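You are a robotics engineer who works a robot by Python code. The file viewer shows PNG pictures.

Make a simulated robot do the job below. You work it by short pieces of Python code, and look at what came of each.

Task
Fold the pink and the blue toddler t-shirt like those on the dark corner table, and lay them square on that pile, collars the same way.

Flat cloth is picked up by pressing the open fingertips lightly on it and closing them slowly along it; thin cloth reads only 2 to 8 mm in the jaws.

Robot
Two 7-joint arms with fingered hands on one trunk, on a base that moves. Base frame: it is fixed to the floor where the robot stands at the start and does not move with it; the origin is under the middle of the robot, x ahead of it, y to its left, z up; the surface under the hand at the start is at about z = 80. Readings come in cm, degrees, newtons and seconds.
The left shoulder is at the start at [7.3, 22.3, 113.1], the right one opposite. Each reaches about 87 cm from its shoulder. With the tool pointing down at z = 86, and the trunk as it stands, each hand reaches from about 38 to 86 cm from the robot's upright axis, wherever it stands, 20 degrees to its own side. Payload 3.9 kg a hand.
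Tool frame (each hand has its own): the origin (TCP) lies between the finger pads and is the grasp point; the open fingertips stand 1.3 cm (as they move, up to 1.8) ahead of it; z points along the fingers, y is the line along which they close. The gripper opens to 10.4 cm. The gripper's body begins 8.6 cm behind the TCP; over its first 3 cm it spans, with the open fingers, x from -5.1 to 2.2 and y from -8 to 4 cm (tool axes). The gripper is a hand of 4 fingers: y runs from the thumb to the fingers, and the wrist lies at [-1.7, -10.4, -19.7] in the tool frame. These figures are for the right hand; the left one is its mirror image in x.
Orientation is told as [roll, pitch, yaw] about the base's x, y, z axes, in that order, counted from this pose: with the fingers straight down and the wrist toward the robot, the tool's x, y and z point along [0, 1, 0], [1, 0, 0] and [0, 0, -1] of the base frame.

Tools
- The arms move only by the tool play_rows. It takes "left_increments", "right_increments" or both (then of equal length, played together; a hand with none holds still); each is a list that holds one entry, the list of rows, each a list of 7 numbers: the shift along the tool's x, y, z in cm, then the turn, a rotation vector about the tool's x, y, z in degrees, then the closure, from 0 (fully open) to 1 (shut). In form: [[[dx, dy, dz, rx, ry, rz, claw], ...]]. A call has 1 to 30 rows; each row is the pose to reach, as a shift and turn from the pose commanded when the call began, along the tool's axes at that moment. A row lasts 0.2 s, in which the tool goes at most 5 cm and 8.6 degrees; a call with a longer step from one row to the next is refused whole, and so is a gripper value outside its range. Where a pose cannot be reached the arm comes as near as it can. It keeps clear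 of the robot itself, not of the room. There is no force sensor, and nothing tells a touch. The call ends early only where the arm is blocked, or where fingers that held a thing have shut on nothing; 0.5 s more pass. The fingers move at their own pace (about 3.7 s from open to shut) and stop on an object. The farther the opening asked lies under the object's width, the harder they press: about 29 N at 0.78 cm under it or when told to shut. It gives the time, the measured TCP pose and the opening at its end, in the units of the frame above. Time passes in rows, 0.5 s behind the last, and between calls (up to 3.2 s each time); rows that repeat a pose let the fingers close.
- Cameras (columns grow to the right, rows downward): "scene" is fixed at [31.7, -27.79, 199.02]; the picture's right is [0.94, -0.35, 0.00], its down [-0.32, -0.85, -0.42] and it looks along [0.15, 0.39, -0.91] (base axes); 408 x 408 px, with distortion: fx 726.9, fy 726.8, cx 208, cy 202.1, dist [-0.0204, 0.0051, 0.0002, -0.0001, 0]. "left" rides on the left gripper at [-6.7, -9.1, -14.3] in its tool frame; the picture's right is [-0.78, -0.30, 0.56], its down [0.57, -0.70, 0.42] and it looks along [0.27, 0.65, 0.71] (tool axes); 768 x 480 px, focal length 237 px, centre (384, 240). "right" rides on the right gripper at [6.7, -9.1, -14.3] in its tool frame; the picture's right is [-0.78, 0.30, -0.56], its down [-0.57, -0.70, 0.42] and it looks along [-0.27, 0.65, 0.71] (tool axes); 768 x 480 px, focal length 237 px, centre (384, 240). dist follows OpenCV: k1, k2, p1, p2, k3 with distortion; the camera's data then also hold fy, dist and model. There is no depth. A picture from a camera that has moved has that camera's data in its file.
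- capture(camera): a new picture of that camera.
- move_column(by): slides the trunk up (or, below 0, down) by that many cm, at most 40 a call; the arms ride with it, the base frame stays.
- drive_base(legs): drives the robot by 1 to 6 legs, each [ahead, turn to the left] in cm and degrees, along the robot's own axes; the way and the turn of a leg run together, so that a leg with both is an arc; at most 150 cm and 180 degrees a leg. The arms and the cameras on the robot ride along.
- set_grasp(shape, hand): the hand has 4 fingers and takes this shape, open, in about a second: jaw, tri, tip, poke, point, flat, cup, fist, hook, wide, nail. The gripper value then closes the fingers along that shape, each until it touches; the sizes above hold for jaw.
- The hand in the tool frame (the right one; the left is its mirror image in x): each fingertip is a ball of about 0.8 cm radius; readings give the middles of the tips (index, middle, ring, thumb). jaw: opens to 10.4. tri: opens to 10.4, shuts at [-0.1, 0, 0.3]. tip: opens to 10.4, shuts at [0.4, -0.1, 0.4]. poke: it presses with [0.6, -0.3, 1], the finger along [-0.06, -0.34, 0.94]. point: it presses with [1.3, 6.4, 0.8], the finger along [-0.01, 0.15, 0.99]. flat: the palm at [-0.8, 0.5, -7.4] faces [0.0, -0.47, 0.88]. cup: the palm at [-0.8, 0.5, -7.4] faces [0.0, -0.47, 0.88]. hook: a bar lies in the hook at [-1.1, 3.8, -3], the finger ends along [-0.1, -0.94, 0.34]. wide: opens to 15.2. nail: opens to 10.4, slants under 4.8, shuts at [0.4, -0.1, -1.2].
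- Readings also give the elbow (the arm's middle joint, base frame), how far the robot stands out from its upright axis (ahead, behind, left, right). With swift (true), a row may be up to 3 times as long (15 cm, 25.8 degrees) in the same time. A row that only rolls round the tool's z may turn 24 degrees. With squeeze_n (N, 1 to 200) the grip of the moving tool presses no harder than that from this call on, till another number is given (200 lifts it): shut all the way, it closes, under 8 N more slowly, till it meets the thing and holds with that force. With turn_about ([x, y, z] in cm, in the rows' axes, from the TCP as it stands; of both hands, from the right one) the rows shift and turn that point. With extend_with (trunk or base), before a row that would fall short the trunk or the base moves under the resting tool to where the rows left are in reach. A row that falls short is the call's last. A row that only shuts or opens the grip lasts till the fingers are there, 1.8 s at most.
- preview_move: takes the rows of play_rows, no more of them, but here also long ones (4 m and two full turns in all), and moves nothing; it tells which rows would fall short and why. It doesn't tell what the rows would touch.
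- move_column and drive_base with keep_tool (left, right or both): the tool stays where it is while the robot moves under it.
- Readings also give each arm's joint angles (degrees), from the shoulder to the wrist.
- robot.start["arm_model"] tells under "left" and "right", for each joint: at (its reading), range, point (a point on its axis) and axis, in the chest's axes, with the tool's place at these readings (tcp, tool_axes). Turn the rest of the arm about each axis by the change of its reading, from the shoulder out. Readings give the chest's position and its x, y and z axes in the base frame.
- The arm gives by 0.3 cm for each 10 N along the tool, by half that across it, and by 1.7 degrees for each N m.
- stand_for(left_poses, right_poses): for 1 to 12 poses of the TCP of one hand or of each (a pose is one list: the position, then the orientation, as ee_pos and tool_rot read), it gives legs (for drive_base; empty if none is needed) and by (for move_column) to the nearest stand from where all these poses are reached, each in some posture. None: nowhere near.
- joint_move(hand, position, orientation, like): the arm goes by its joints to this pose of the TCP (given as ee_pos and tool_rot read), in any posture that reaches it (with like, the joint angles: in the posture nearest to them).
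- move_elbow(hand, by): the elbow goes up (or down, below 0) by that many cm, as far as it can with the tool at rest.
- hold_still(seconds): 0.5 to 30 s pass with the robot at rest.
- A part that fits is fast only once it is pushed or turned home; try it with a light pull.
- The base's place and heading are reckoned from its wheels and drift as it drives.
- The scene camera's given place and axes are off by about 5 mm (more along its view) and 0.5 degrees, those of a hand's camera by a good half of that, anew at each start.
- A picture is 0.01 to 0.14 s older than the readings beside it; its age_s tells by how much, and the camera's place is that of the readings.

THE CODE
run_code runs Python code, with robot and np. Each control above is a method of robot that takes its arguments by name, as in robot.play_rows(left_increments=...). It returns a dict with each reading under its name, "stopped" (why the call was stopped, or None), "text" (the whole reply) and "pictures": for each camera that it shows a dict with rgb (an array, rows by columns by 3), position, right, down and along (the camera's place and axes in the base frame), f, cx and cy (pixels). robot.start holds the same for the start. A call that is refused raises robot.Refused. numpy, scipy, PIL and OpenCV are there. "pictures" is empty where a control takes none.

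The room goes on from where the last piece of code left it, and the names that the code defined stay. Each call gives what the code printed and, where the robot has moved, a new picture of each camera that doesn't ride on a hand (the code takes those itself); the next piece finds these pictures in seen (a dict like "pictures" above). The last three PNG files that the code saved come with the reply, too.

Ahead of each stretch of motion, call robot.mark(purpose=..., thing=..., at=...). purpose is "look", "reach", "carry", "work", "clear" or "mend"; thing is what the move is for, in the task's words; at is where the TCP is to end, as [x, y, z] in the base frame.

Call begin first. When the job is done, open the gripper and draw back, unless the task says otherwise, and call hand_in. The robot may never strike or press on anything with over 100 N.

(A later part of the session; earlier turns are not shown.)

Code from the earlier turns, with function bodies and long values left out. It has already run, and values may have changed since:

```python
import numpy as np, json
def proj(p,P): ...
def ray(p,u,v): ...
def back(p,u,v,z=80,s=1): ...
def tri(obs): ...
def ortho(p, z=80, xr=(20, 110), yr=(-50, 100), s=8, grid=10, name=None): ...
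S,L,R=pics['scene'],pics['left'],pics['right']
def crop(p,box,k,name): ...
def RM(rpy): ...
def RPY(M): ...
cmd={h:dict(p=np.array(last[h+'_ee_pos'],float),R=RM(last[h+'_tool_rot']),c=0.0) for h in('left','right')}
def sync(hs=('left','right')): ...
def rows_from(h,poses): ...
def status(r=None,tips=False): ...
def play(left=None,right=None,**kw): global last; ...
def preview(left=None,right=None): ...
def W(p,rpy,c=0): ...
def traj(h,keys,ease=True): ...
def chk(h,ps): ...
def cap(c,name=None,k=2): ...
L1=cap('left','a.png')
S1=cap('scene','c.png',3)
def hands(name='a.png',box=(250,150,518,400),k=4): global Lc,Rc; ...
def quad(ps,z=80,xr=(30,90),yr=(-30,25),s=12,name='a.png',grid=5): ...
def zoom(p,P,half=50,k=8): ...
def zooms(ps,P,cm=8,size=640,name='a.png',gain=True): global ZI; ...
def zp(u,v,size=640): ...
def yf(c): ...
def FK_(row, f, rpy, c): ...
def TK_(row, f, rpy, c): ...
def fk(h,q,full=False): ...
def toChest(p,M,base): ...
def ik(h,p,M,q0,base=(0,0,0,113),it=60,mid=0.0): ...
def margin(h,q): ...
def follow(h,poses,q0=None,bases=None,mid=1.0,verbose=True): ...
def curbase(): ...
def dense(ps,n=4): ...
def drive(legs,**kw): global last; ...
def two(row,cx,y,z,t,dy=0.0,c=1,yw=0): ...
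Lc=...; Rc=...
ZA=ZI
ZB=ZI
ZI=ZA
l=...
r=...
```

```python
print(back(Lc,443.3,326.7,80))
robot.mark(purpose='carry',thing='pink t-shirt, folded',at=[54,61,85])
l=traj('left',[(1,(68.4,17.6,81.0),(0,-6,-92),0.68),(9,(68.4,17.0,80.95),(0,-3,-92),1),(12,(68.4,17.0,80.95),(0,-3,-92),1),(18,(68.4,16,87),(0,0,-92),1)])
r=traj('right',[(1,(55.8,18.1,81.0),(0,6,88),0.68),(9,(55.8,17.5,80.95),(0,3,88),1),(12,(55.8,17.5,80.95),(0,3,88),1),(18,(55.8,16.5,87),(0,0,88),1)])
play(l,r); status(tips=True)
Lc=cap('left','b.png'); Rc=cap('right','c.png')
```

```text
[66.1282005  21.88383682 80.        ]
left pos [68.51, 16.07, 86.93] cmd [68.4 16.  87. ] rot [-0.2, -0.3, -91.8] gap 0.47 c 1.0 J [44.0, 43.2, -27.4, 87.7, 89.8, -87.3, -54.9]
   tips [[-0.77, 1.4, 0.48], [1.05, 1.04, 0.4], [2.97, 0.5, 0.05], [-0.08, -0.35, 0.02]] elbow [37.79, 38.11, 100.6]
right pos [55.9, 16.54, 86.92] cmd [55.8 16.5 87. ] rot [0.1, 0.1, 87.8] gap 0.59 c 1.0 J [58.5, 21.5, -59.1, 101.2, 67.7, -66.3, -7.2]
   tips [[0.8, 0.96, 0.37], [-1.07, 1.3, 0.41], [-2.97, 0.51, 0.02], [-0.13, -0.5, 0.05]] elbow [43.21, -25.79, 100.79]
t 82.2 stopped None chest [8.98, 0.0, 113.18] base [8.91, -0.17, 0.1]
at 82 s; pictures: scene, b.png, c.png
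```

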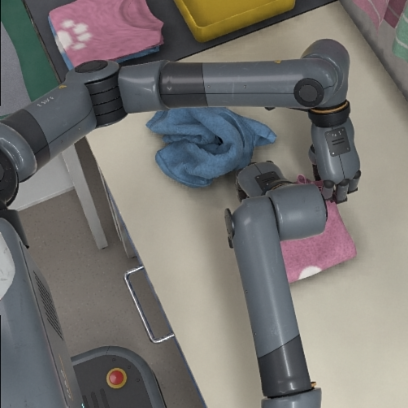

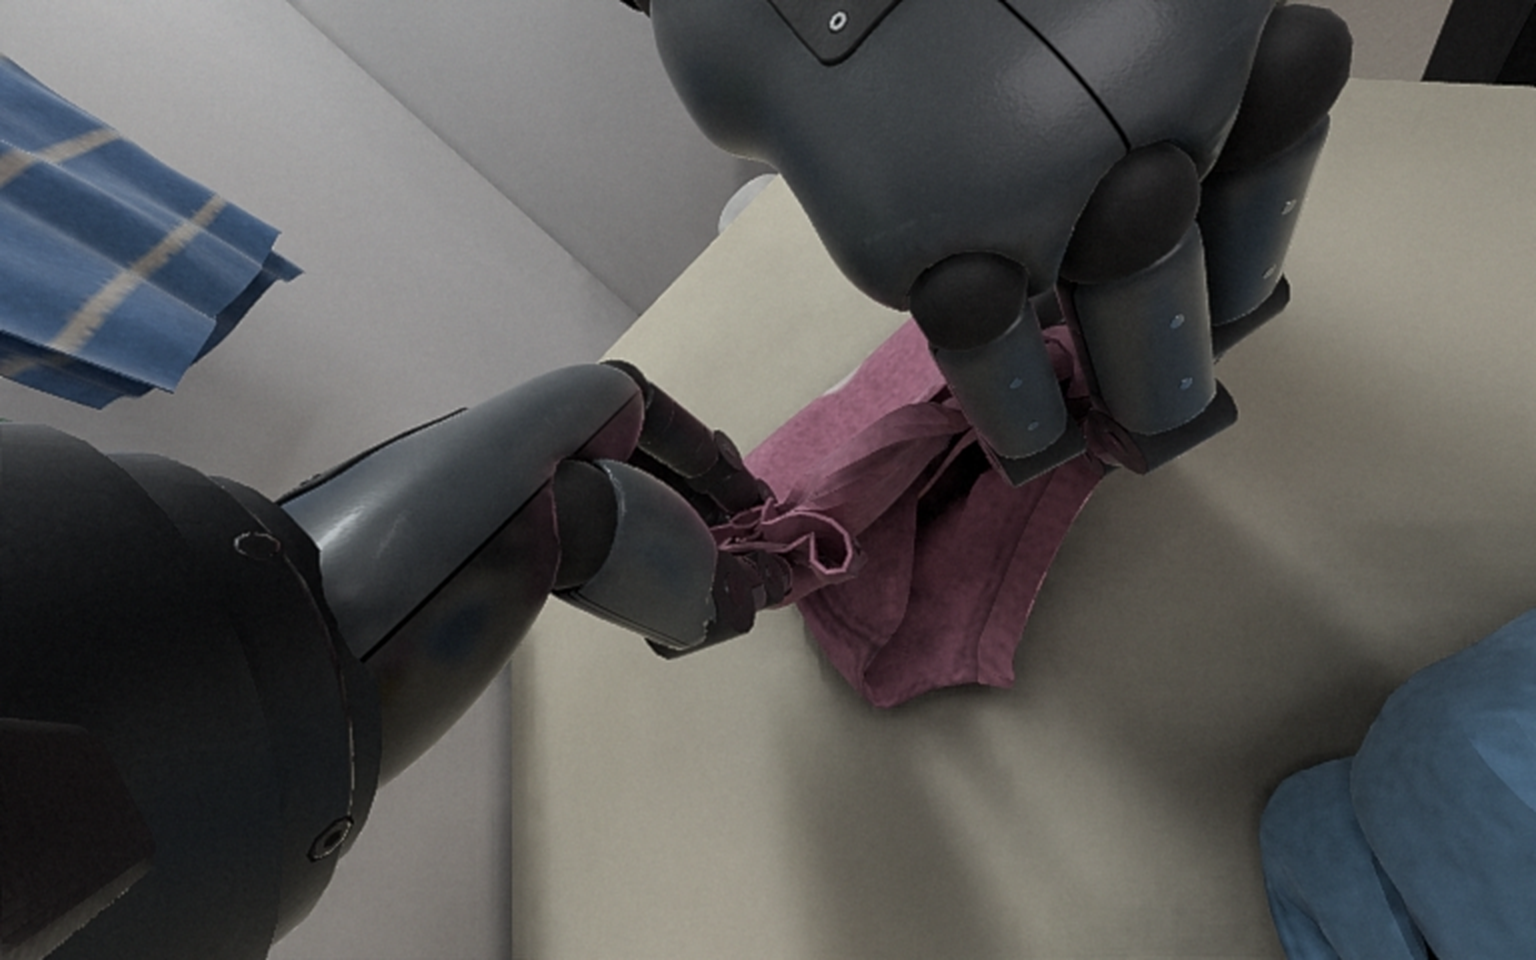

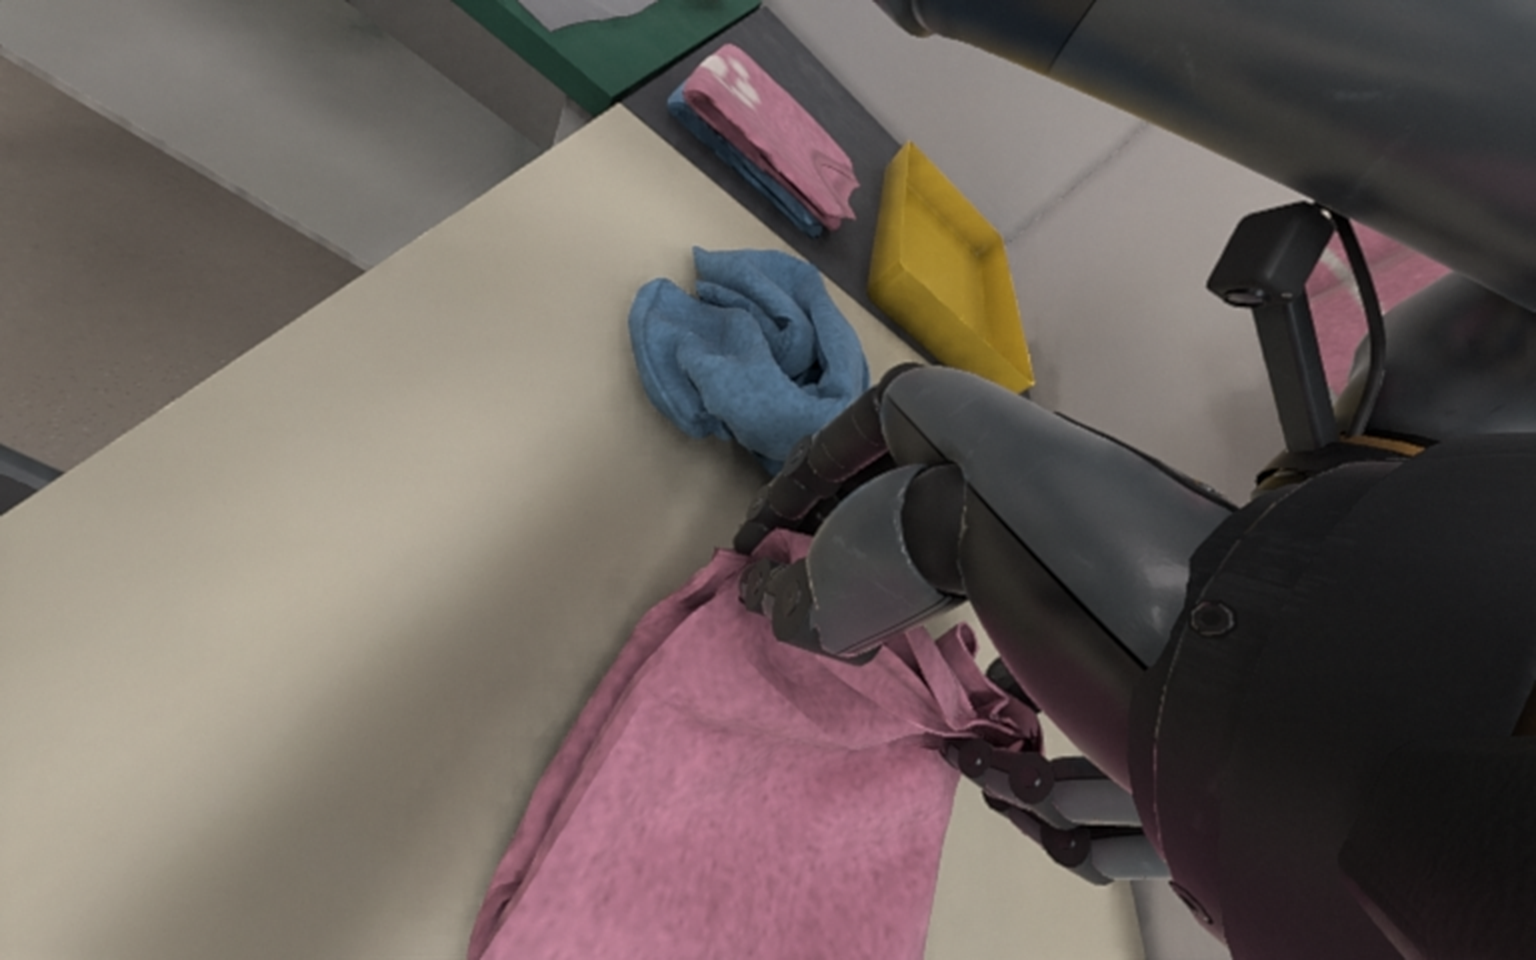

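```python
for z in (80,80.5,81.5): print(z,back(Lc,885,708,z,2),back(Lc,1012,686,z,2))
Sc=cap('scene')
zooms([Sc],(63,14,81),cm=14,size=1000,name='a.png')
zooms([Lc,Rc],(60,17,85),cm=7,size=900,name='b.png')
ortho(Sc,z=80.5,xr=(45,80),yr=(-10,25),s=20,grid=5,name='c.png')
```

```text
80 [68.89585888 20.31614722 80.        ] [63.99194438 21.82053531 80.        ]
80.5 [68.73669398 20.43627606 80.5       ] [63.94865647 21.90511624 80.5       ]
81.5 [68.41836416 20.67653376 81.5       ] [63.86208065 22.07427808 81.5       ]
at 82 s; pictures: a.png, b.png, c.png
```

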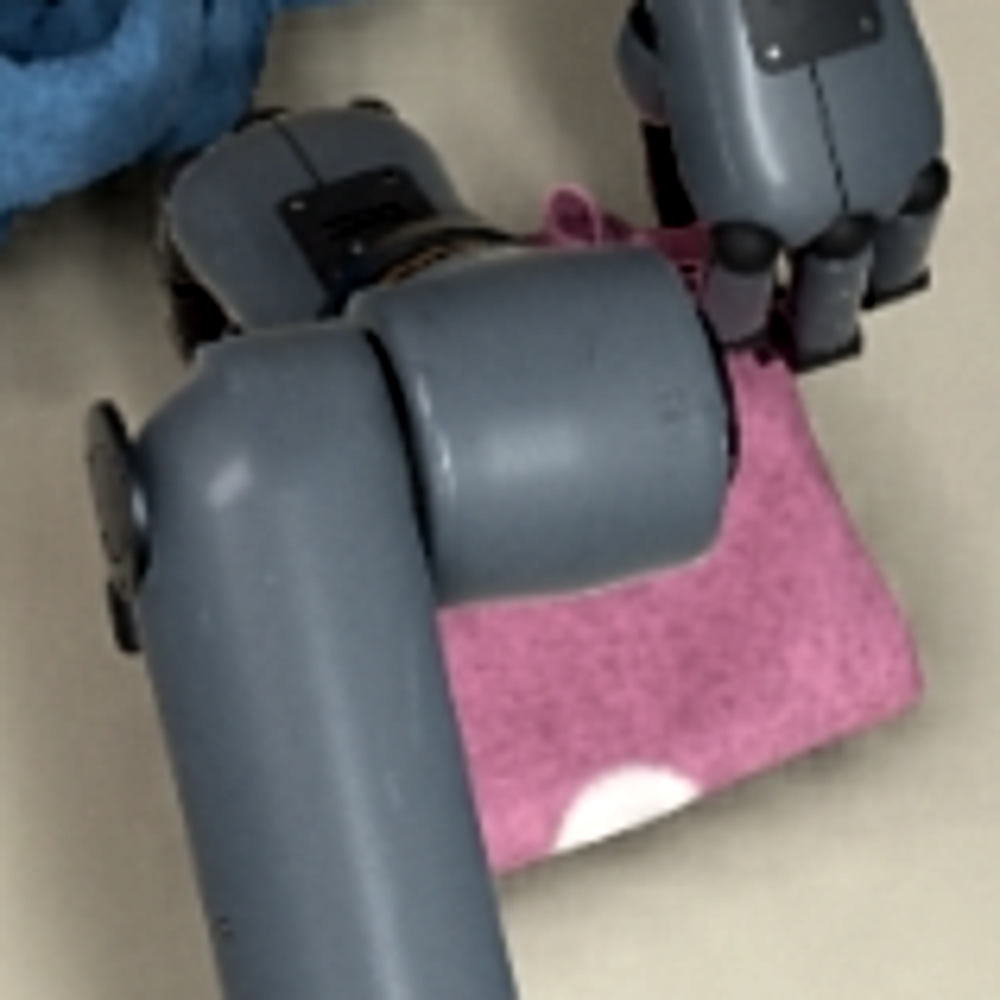

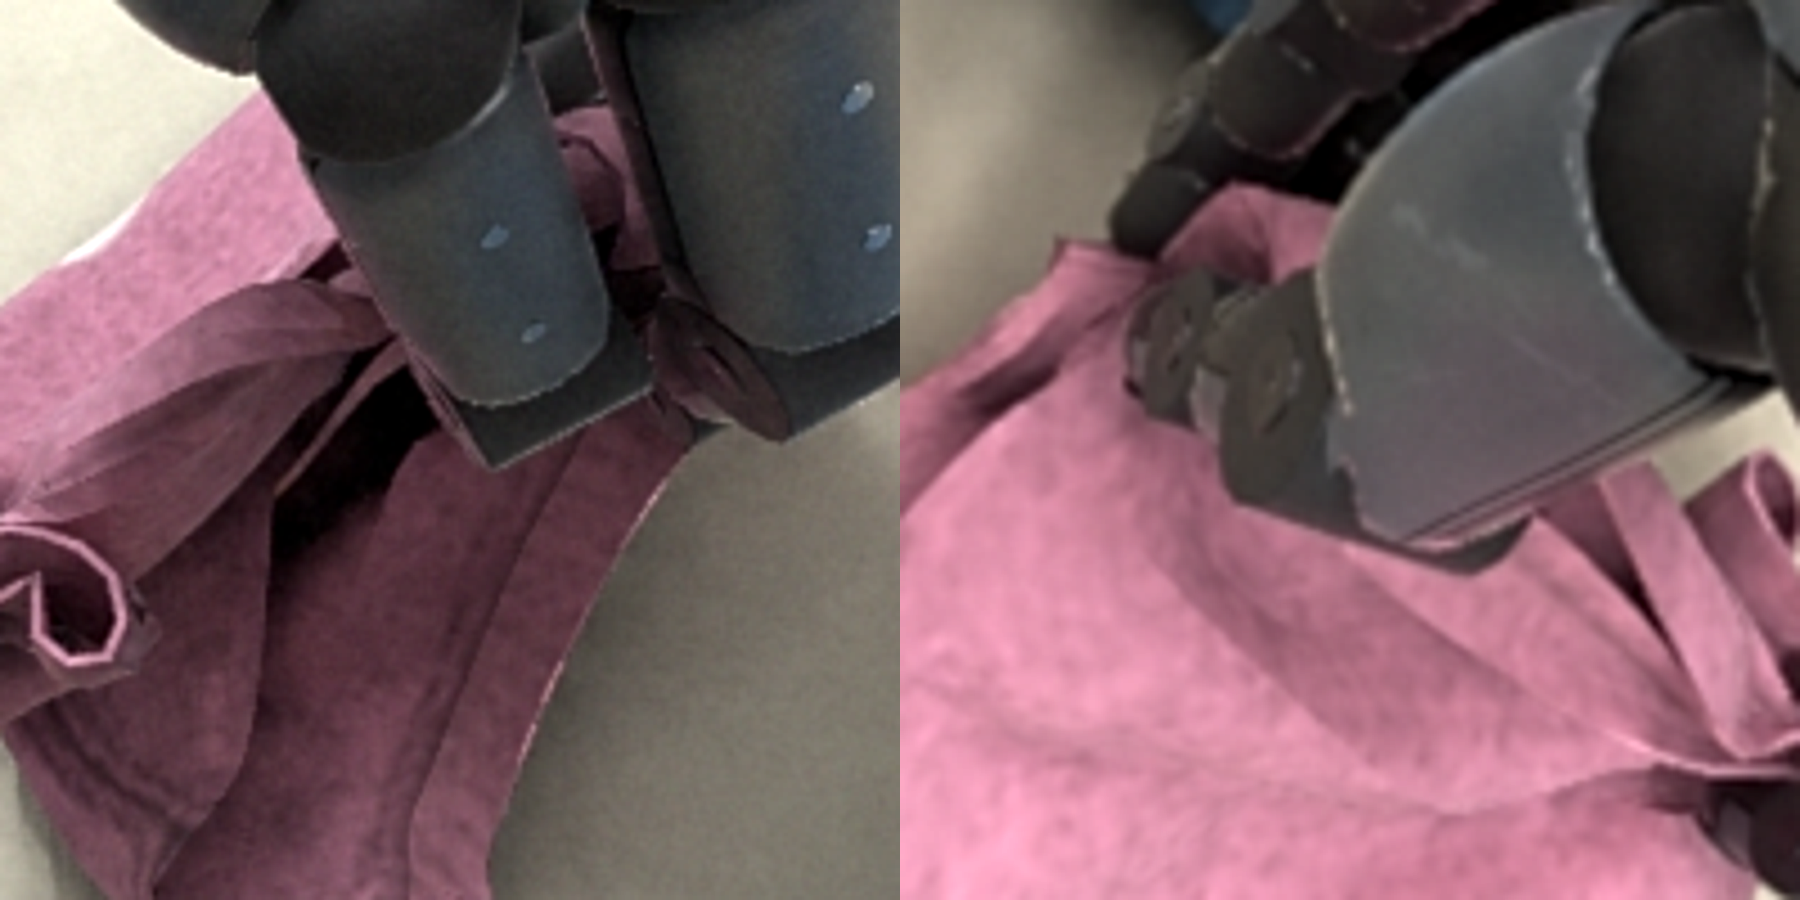

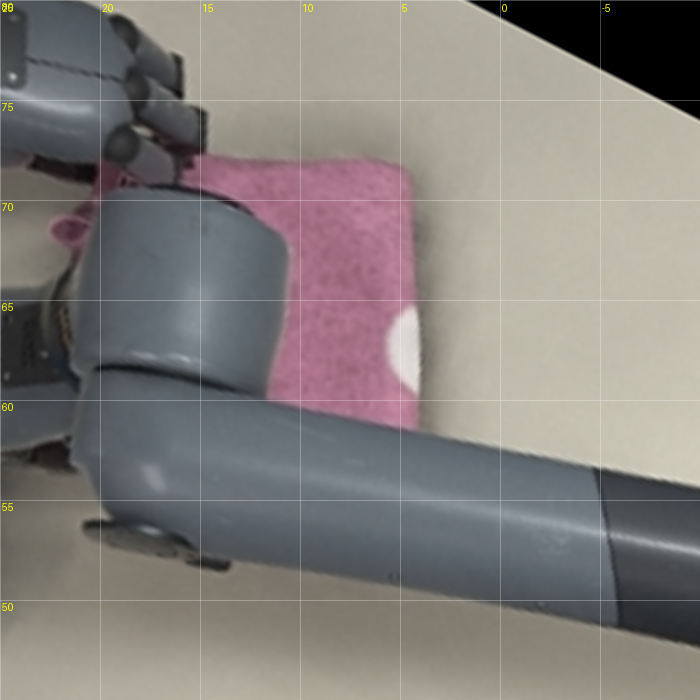

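```python
robot.mark(purpose='mend',thing='pink t-shirt, far shoulder missed by the pinch',at=[67.2,17.5,81.1])
l=traj('left',[(7,(67.2,18.4,82.3),(0,-10,-92),1),(12,(67.2,17.8,83.0),(0,-10,-92),0.6)])
r=traj('right',[(7,(54.6,18.6,81.9),(0,0,88),1),(12,(54.6,18.6,81.9),(0,0,88),1)])
play(l,r); status(tips=True)
hands('a.png'); quad([Lc,Rc],z=80.3,xr=(45,80),yr=(-5,30),s=20,name='b.png')
```

```text
left pos [67.25, 17.85, 82.92] cmd [67.2 17.8 83. ] rot [-0.1, -9.9, -92.0] gap 4.08 c 0.6 J [36.5, 43.7, -23.2, 84.9, 96.4, -83.8, -64.9]
   tips [[-0.84, 2.85, 0.38], [1.15, 2.89, 0.41], [3.14, 2.93, -0.03], [0.01, -2.88, 0.25]] elbow [35.07, 39.3, 98.41]
right pos [54.69, 18.63, 81.92] cmd [54.6 18.6 81.9] rot [0.1, 0.1, 87.8] gap 0.57 c 1.0 J [55.7, 17.5, -64.0, 97.0, 62.6, -61.5, -7.3]
   tips [[0.8, 0.96, 0.37], [-1.07, 1.3, 0.41], [-2.97, 0.51, 0.02], [-0.13, -0.5, 0.05]] elbow [42.29, -24.21, 98.8]
t 85.5 stopped None chest [8.97, -0.01, 113.22] base [8.91, -0.17, 0.1]
at 86 s; pictures: scene, a.png, b.png
```

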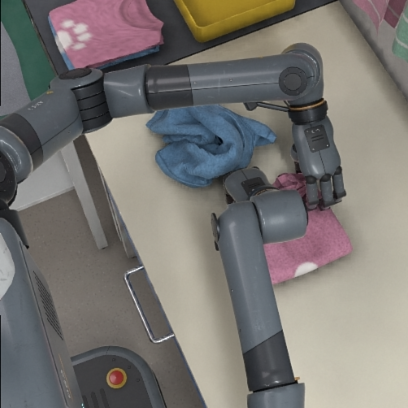

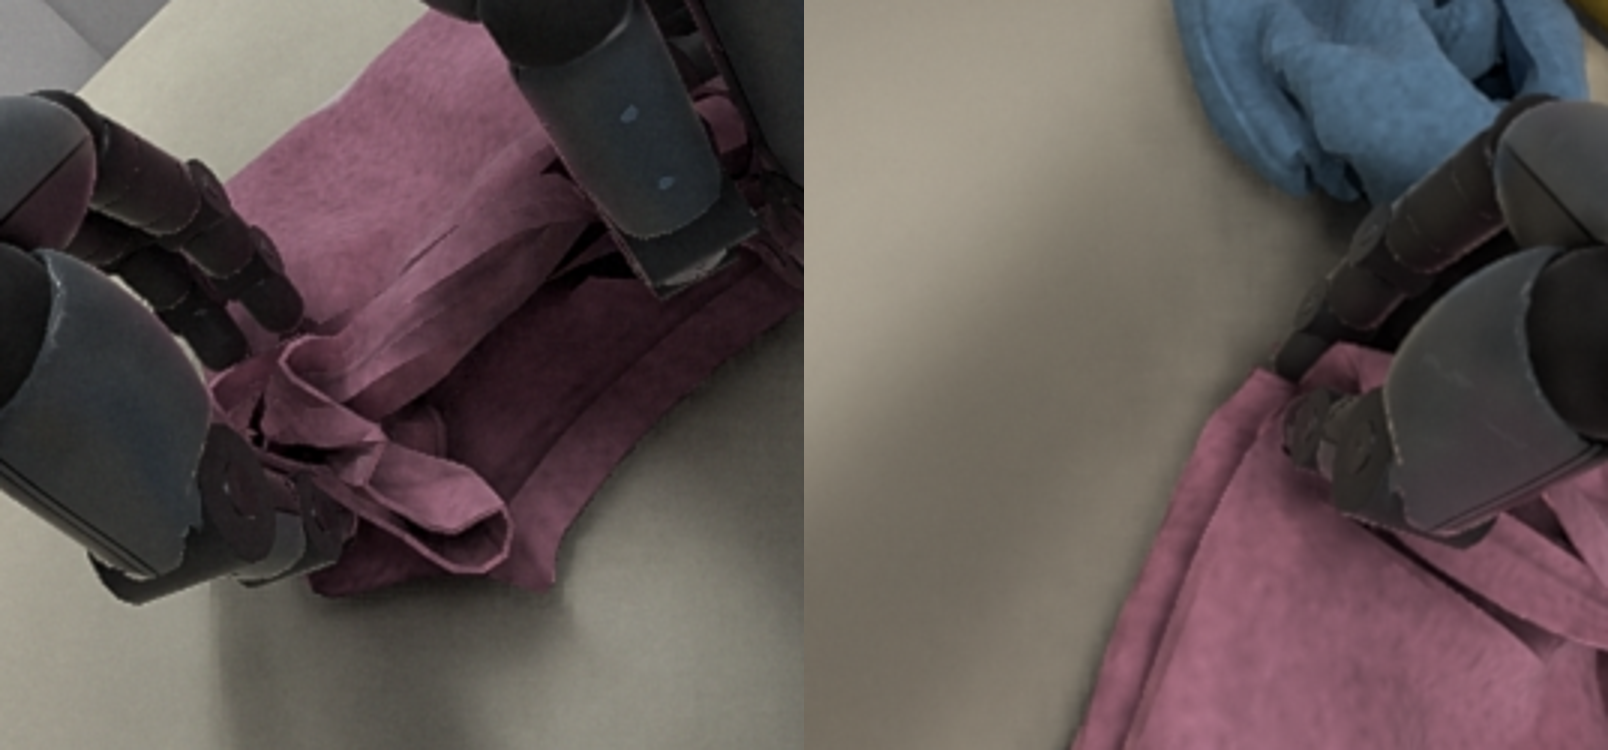

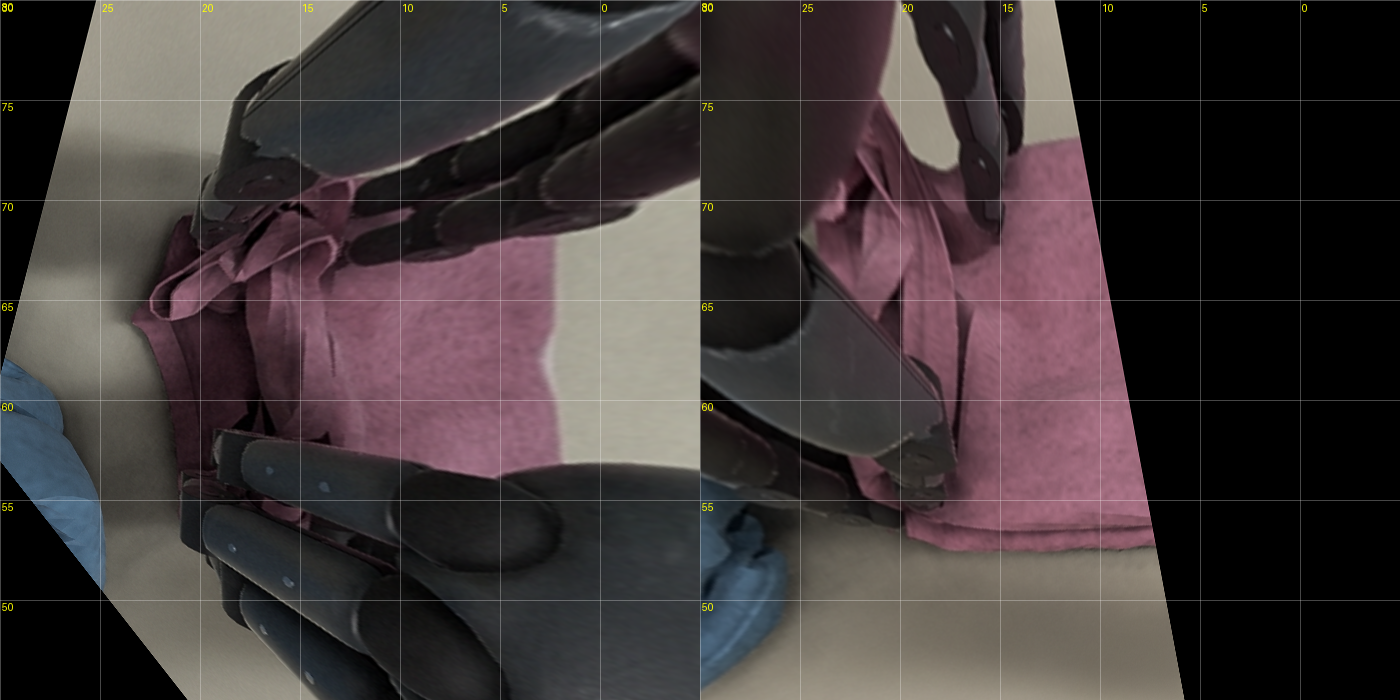

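```python
l=traj('left',[TK_(4,(67.0,20.8,80.35),(0,-9,-92),0.6),TK_(9,(67.0,19.2,80.3),(0,-13,-92),0.8),TK_(14,(67.0,17.8,80.25),(0,-20,-92),1),TK_(17,(67.0,17.8,80.25),(0,-20,-92),1),(23,(67.0,16.5,86),(0,-5,-92),1)])
r0=(cmd['right']['p'],cmd['right']['R'],1)
r=[r0]*17+traj('right',[(6,(54.6,17.6,86),(0,0,88),1)])
print(chk('left',l),preview(l,r))
play(l,r); status(tips=True)
Lc=cap('left','b.png'); Rc=cap('right','c.png')
```

```text
(np.float64(1.25), np.float64(3.61)) every row is in reach
left fingertips at the last pose, as now bent (base frame): [[66.1, 13.6, 85.8], [68.1, 13.6, 85.8], [70.2, 13.5, 86.2], [67.2, 19.4, 85.4]]
right fingertips at the last pose, as now bent (base frame): [[53.9, 18.6, 85.6], [55.8, 18.9, 85.6], [57.7, 18.0, 86.0], [54.8, 17.1, 86.0]]
left pos [67.16, 16.57, 85.91] cmd [67.  16.5 86. ] rot [0.0, -5.0, -92.0] gap 1.06 c 1.0 J [39.4, 44.7, -24.7, 89.8, 93.3, -85.4, -57.7]
   tips [[-0.79, 1.66, 0.42], [1.05, 1.43, 0.35], [2.96, 0.92, 0.13], [-0.11, -0.28, -0.13]] elbow [35.99, 39.3, 99.5]
right pos [54.73, 17.63, 85.99] cmd [54.6 17.6 86. ] rot [0.1, 0.0, 87.8] gap 0.55 c 1.0 J [57.7, 19.9, -60.6, 101.4, 65.2, -65.5, -5.6]
   tips [[0.8, 0.96, 0.37], [-1.07, 1.3, 0.41], [-2.97, 0.51, 0.02], [-0.13, -0.5, 0.05]] elbow [43.0, -25.1, 100.09]
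t 90.4 stopped None chest [8.99, -0.01, 113.22] base [8.91, -0.17, 0.1]
at 91 s; pictures: scene, b.png, c.png
```

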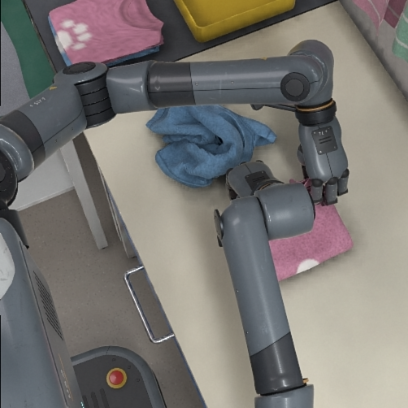

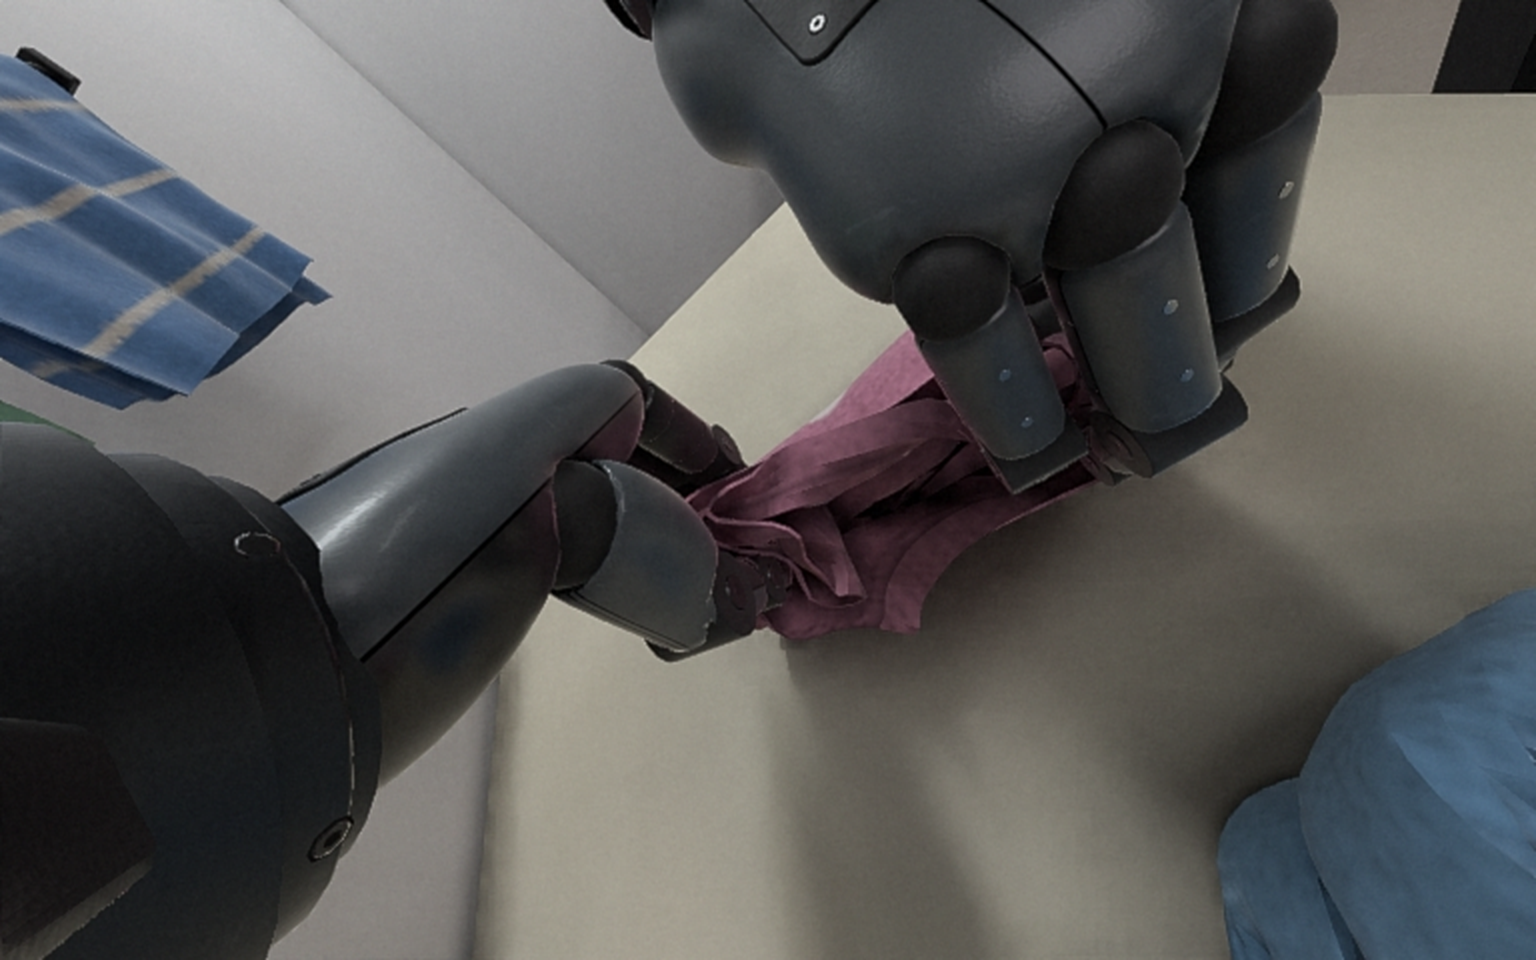

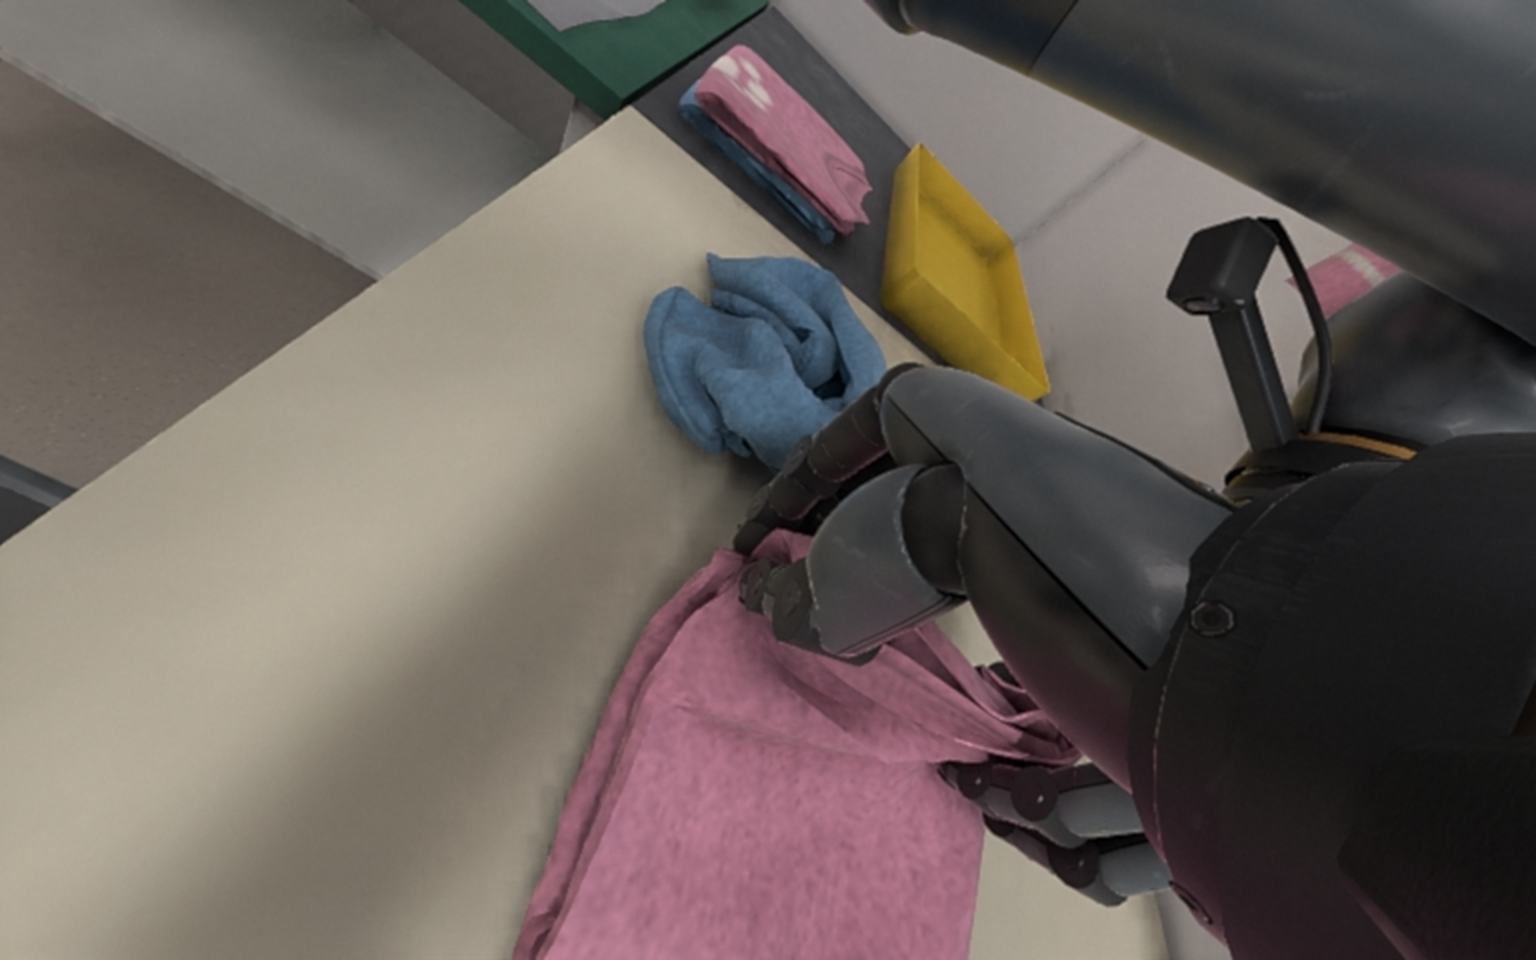

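```python
Rp=Rc
robot.mark(purpose='carry',thing='pink t-shirt, folded',at=[54,61,85])
l=traj('left',[(5,(67,11.5,93),(0,-2,-91),1),(13,(66.5,9,104),(0,0,-90),1)])
r=traj('right',[(5,(54.6,11.8,94),(0,0,89),1),(13,(54.0,9,105.3),(0,0,90),1)])
print(chk('left',l),preview(l,r))
play(l,r); status()
Lc=cap('left','b.png'); Rc=cap('right','c.png')
zooms([Rp,S1,L],(46,67,82),cm=14,size=640,name='a.png')
```

```text
(np.float64(2.25), np.float64(0.84)) every row is in reach
left fingertips at the last pose, as now bent (base frame): [[65.8, 7.4, 103.5], [67.7, 7.5, 103.4], [69.6, 8.1, 103.8], [66.4, 9.3, 103.9]]
right fingertips at the last pose, as now bent (base frame): [[53.3, 10.0, 104.9], [55.2, 10.3, 104.9], [57.1, 9.5, 105.3], [54.2, 8.5, 105.3]]
left pos [66.57, 9.05, 103.93] cmd [ 66.5   9.  104. ] rot [0.0, -0.4, -90.1] gap 0.86 c 1.0 J [59.7, 43.3, -25.0, 95.0, 96.1, -94.7, -33.4]
right pos [54.14, 8.99, 105.24] cmd [ 54.    9.  105.3] rot [-0.1, 0.2, 90.1] gap 0.55 c 1.0 J [68.2, 33.6, -39.8, 114.1, 88.3, -83.4, -3.1]
t 93.9 stopped None chest [8.98, -0.03, 113.1] base [8.91, -0.17, 0.1]
at 94 s; pictures: scene, b.png, c.png, a.png
```

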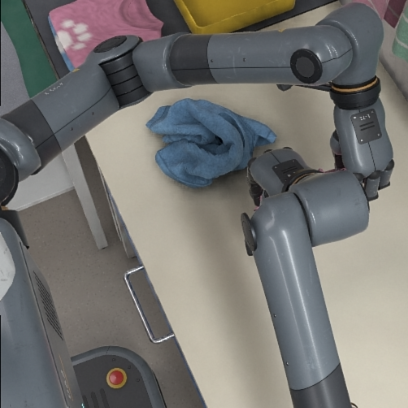

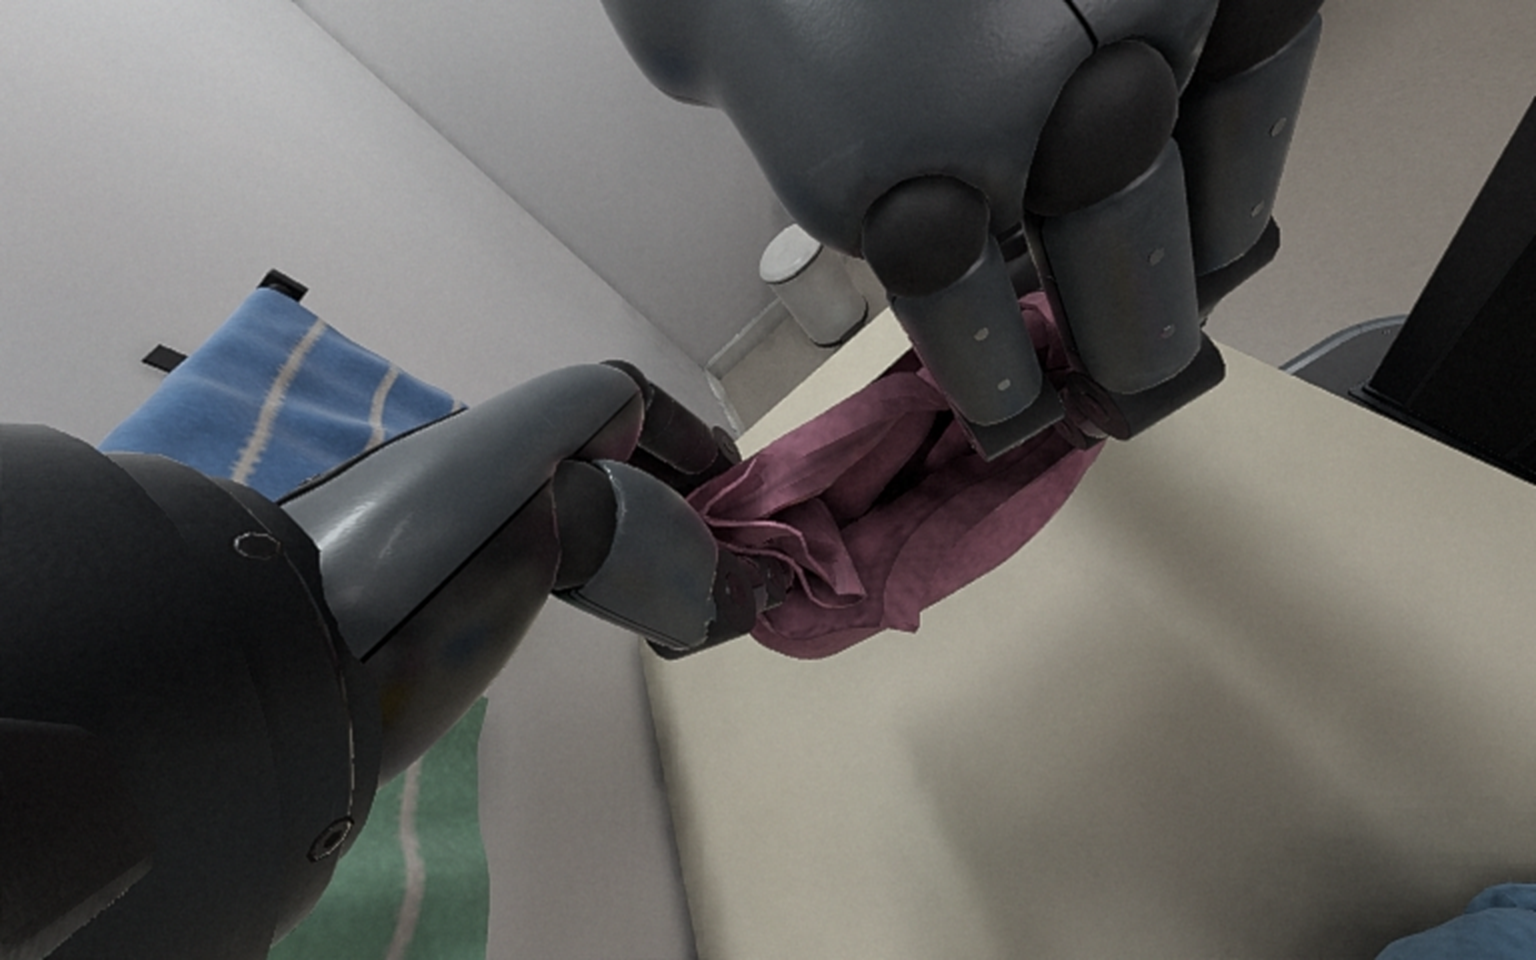

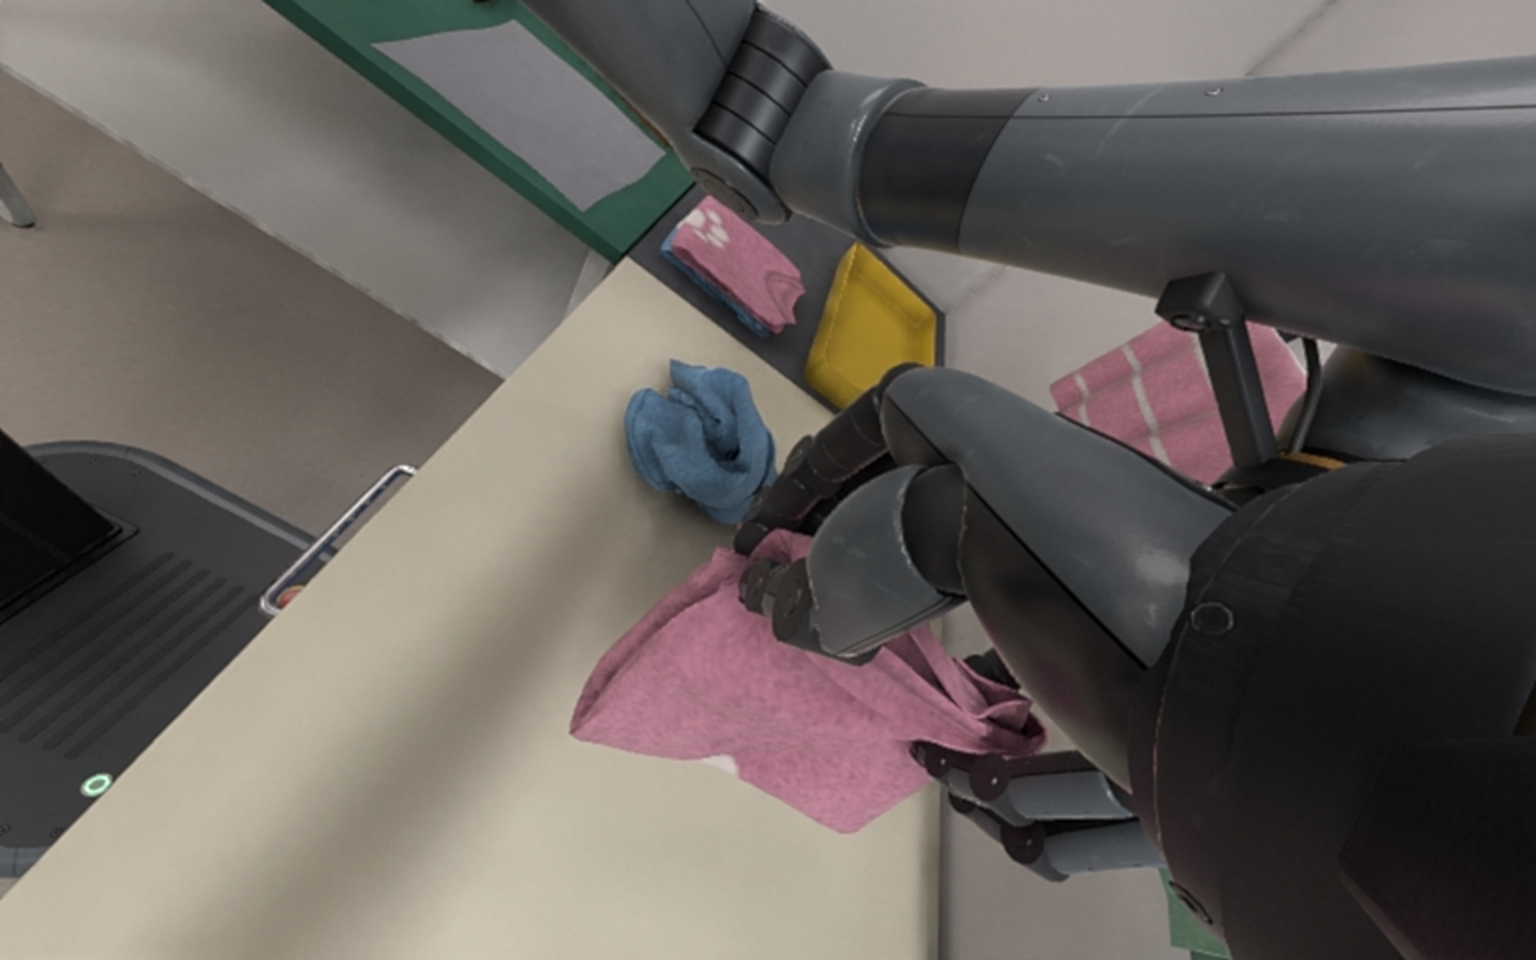

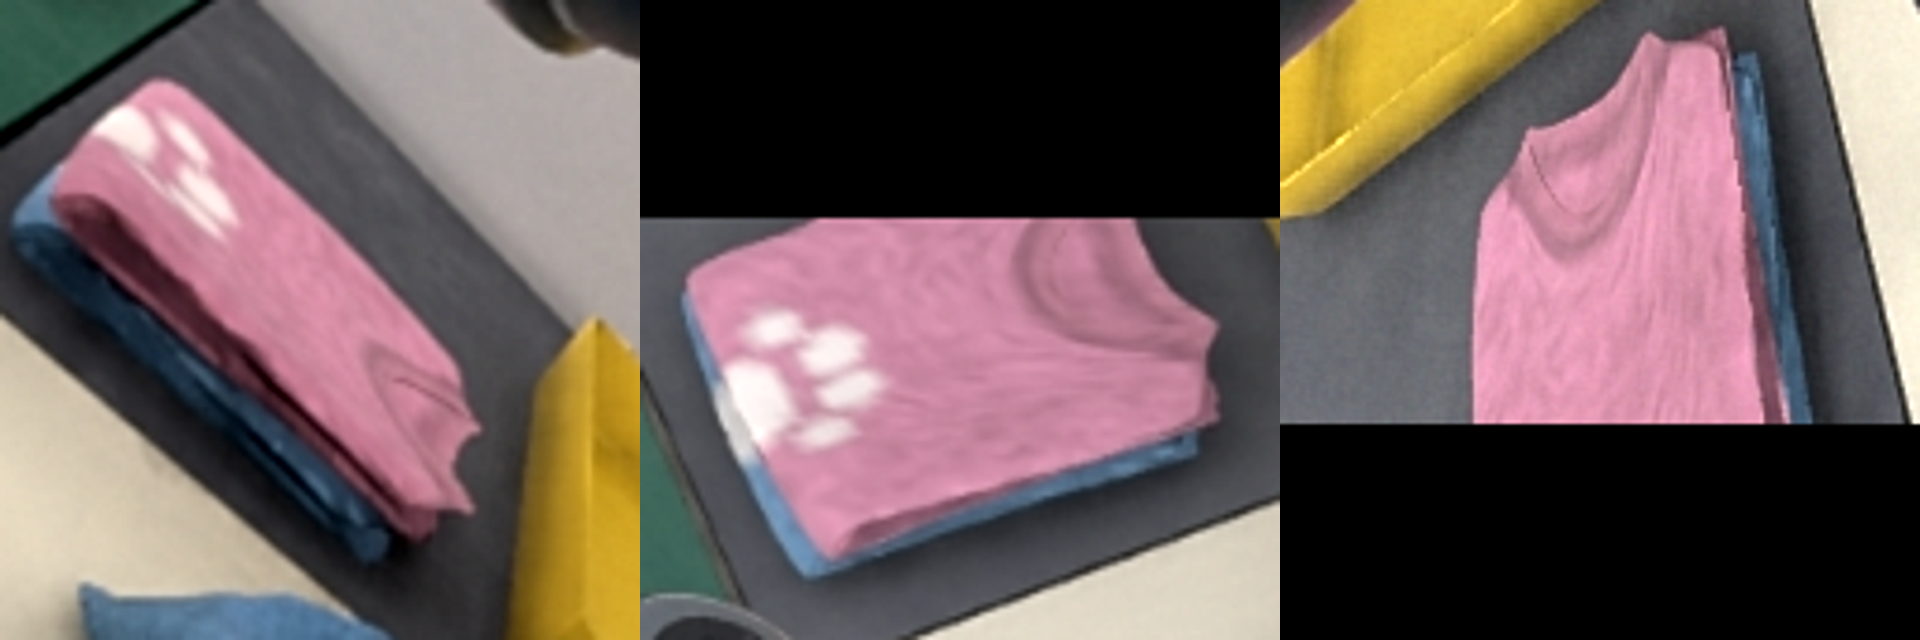

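```python
for nm,o in {'collar R':[zp(472,511),zp(1217,326),zp(1650,33)],'collar L':[zp(480,432),zp(1527,129)],'near R':[zp(52,200),zp(832,556)],'near L':[zp(160,79),zp(688,275)],'toe':[zp(222,232),zp(850,428)],'toe2':[zp(238,222),zp(885,380)],'neck':[zp(372,350),zp(1020,260),zp(1575,258)],'blue far':[zp(375,562),zp(1196,452),zp(1756,55)],'hemcorner':[zp(425,540),zp(1216,420),zp(1724,28)],'blue near':[zp(14,232),zp(808,578)]}.items(): print(nm,tri(o))
for nm,(u,v) in {'near bottom':(572,733),'far bottom':(848,832),'mid':(725,765)}.items():
    d=ray(Rc,u/2,v/2); t=(9-Rc['position'][1])/d[1]; print(nm,Rc['position']+t*d)
print(tri([(S,400/3,770/3),(L1,820/2,750/2)]))
print('green leg far',back(Rc,25,225,0,2),'floor line',back(Rc,0,65,0,2),back(Rc,500,378,0,2))
```

```text
collar R (array([55.90713303, 62.46551539, 82.20285498]), [np.float64(0.31), np.float64(0.29), np.float64(0.05)])
collar L (array([54.9624128 , 72.25870368, 81.77126933]), [np.float64(0.15), np.float64(0.15)])
near R (array([36.92575569, 56.82940671, 82.03479609]), [np.float64(0.43), np.float64(0.43)])
near L (array([35.20766373, 72.65994356, 82.69148569]), [np.float64(0.39), np.float64(0.39)])
toe (array([40.53543406, 62.61720471, 82.93388284]), [np.float64(0.73), np.float64(0.73)])
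toe2 (array([41.66737488, 63.71491974, 83.50107543]), [np.float64(0.21), np.float64(0.21)])
neck (array([48.84254729, 68.89606152, 81.9522658 ]), [np.float64(0.38), np.float64(0.56), np.float64(0.26)])
blue far (array([53.49223005, 58.50410751, 79.44540894]), [np.float64(0.13), np.float64(0.21), np.float64(0.1)])
hemcorner (array([54.48576145, 58.21924516, 81.59613041]), [np.float64(0.17), np.float64(0.17), np.float64(0.05)])
blue near (array([35.86684757, 57.69889008, 79.91743996]), [np.float64(0.32), np.float64(0.32)])
near bottom [62.7139642   9.         47.95449444]
far bottom [89.760126    9.         71.33405048]
mid [72.2298347  9.        72.6402448]
(array([37.10631573, 45.10924218, 10.7242065 ]), [np.float64(0.06), np.float64(0.06)])
green leg far [-63.41099228  48.69451909   0.        ] floor line [-96.03676798  74.33171812   0.        ] [ 9.44026925 79.96528706  0.        ]
at 94 s; pictures: none, as the robot has not moved
```

```python
b1=(17.8,21,54,113)
O=np.array([36.0,65.4,0]); ang=5.5
def PF(s,t,z,O=None,a=None):
    O=globals()['O'] if O is None else O; a=np.radians(ang if a is None else a)
    return np.array([O[0]+s*np.cos(a)-t*np.sin(a),O[1]+s*np.sin(a)+t*np.cos(a),z])
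qR,w=follow('right',[W(PF(0,-6.9,102),(0,0,185.5)),W(PF(7,-6.9,94),(0,-12,185.5)),W(PF(14,-6.9,85),(0,-28,185.5)),W(PF(19,-6.9,85),(0,10,185.5))],bases=[b1]*4)
qL,w=follow('left',[W(PF(0,5.5,101),(0,0,5.5)),W(PF(7,5.5,93),(0,12,5.5)),W(PF(12.6,5.5,85),(0,28,5.5)),W(PF(19,5.5,85),(0,-10,5.5))],bases=[b1]*4)
print('dark thing',back(Rc,485,3,80,2))
robot.mark(purpose='carry',thing='pink t-shirt, folded',at=list(PF(14,-6.9,85)))
drive([[0,80],[23,-26]])
Lc=cap('left','b.png'); Rc=cap('right','c.png')
```

```text
right [ 36.7  58.5 102. ] [   0.    0. -174.] J [ 73.  36. -46. 107. 115. -88. -45.] err 0.0 0.0 elb z 111
right [43.6 59.2 94. ] [   0.  -12. -174.] J [ 62.  40. -46.  98. 119. -87. -65.] err 0.0 0.0 elb z 106
right [50.6 59.9 85. ] [   0.  -28. -174.] J [ 55.  34. -45.  69. 126. -97. -89.] err 0.0 0.0 elb z 102
right [55.6 60.4 85. ] [   0.   10. -174.] J [ 67.  45. -63.  91. 105. -84. -76.] err 0.0 0.0 elb z 109
left [ 35.5  70.9 101. ] [0. 0. 6.] J [ 38.  68. -20. 130.  82. -76.  12.] err 0.0 0.0 elb z 107
left [42.4 71.5 93. ] [ 0. 12.  5.] J [ 56.  56. -48. 114.  74. -77.  15.] err 0.0 0.0 elb z 108
left [48.  72.1 85. ] [ 0. 28.  6.] J [ 70.  38. -67.  86.  76. -80.  12.] err 0.0 0.0 elb z 108
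left [54.4 72.7 85. ] [  0. -10.   6.] J [ 54.  46. -61. 100.  56. -43.  17.] err 0.0 0.0 elb z 103
dark thing [-1.97491795 74.56007954 80.        ]
left pos [46.65, 71.83, 103.95] cmd [ 46.65  71.83 103.95] rot [0.1, 0.0, -37.4] gap 0.7 c 1.0 J [59.8, 43.3, -25.3, 95.1, 95.7, -94.7, -33.1]
right pos [39.02, 61.87, 105.27] cmd [ 39.02  61.87 105.27] rot [0.2, -0.2, 142.5] gap 0.25 c 1.0 J [67.9, 33.6, -39.7, 114.2, 88.4, -83.2, -3.1]
t 99.7 stopped None chest [18.6, 20.65, 113.08] base [18.72, 20.65, 52.3]
at 101 s; pictures: scene, b.png, c.png
```

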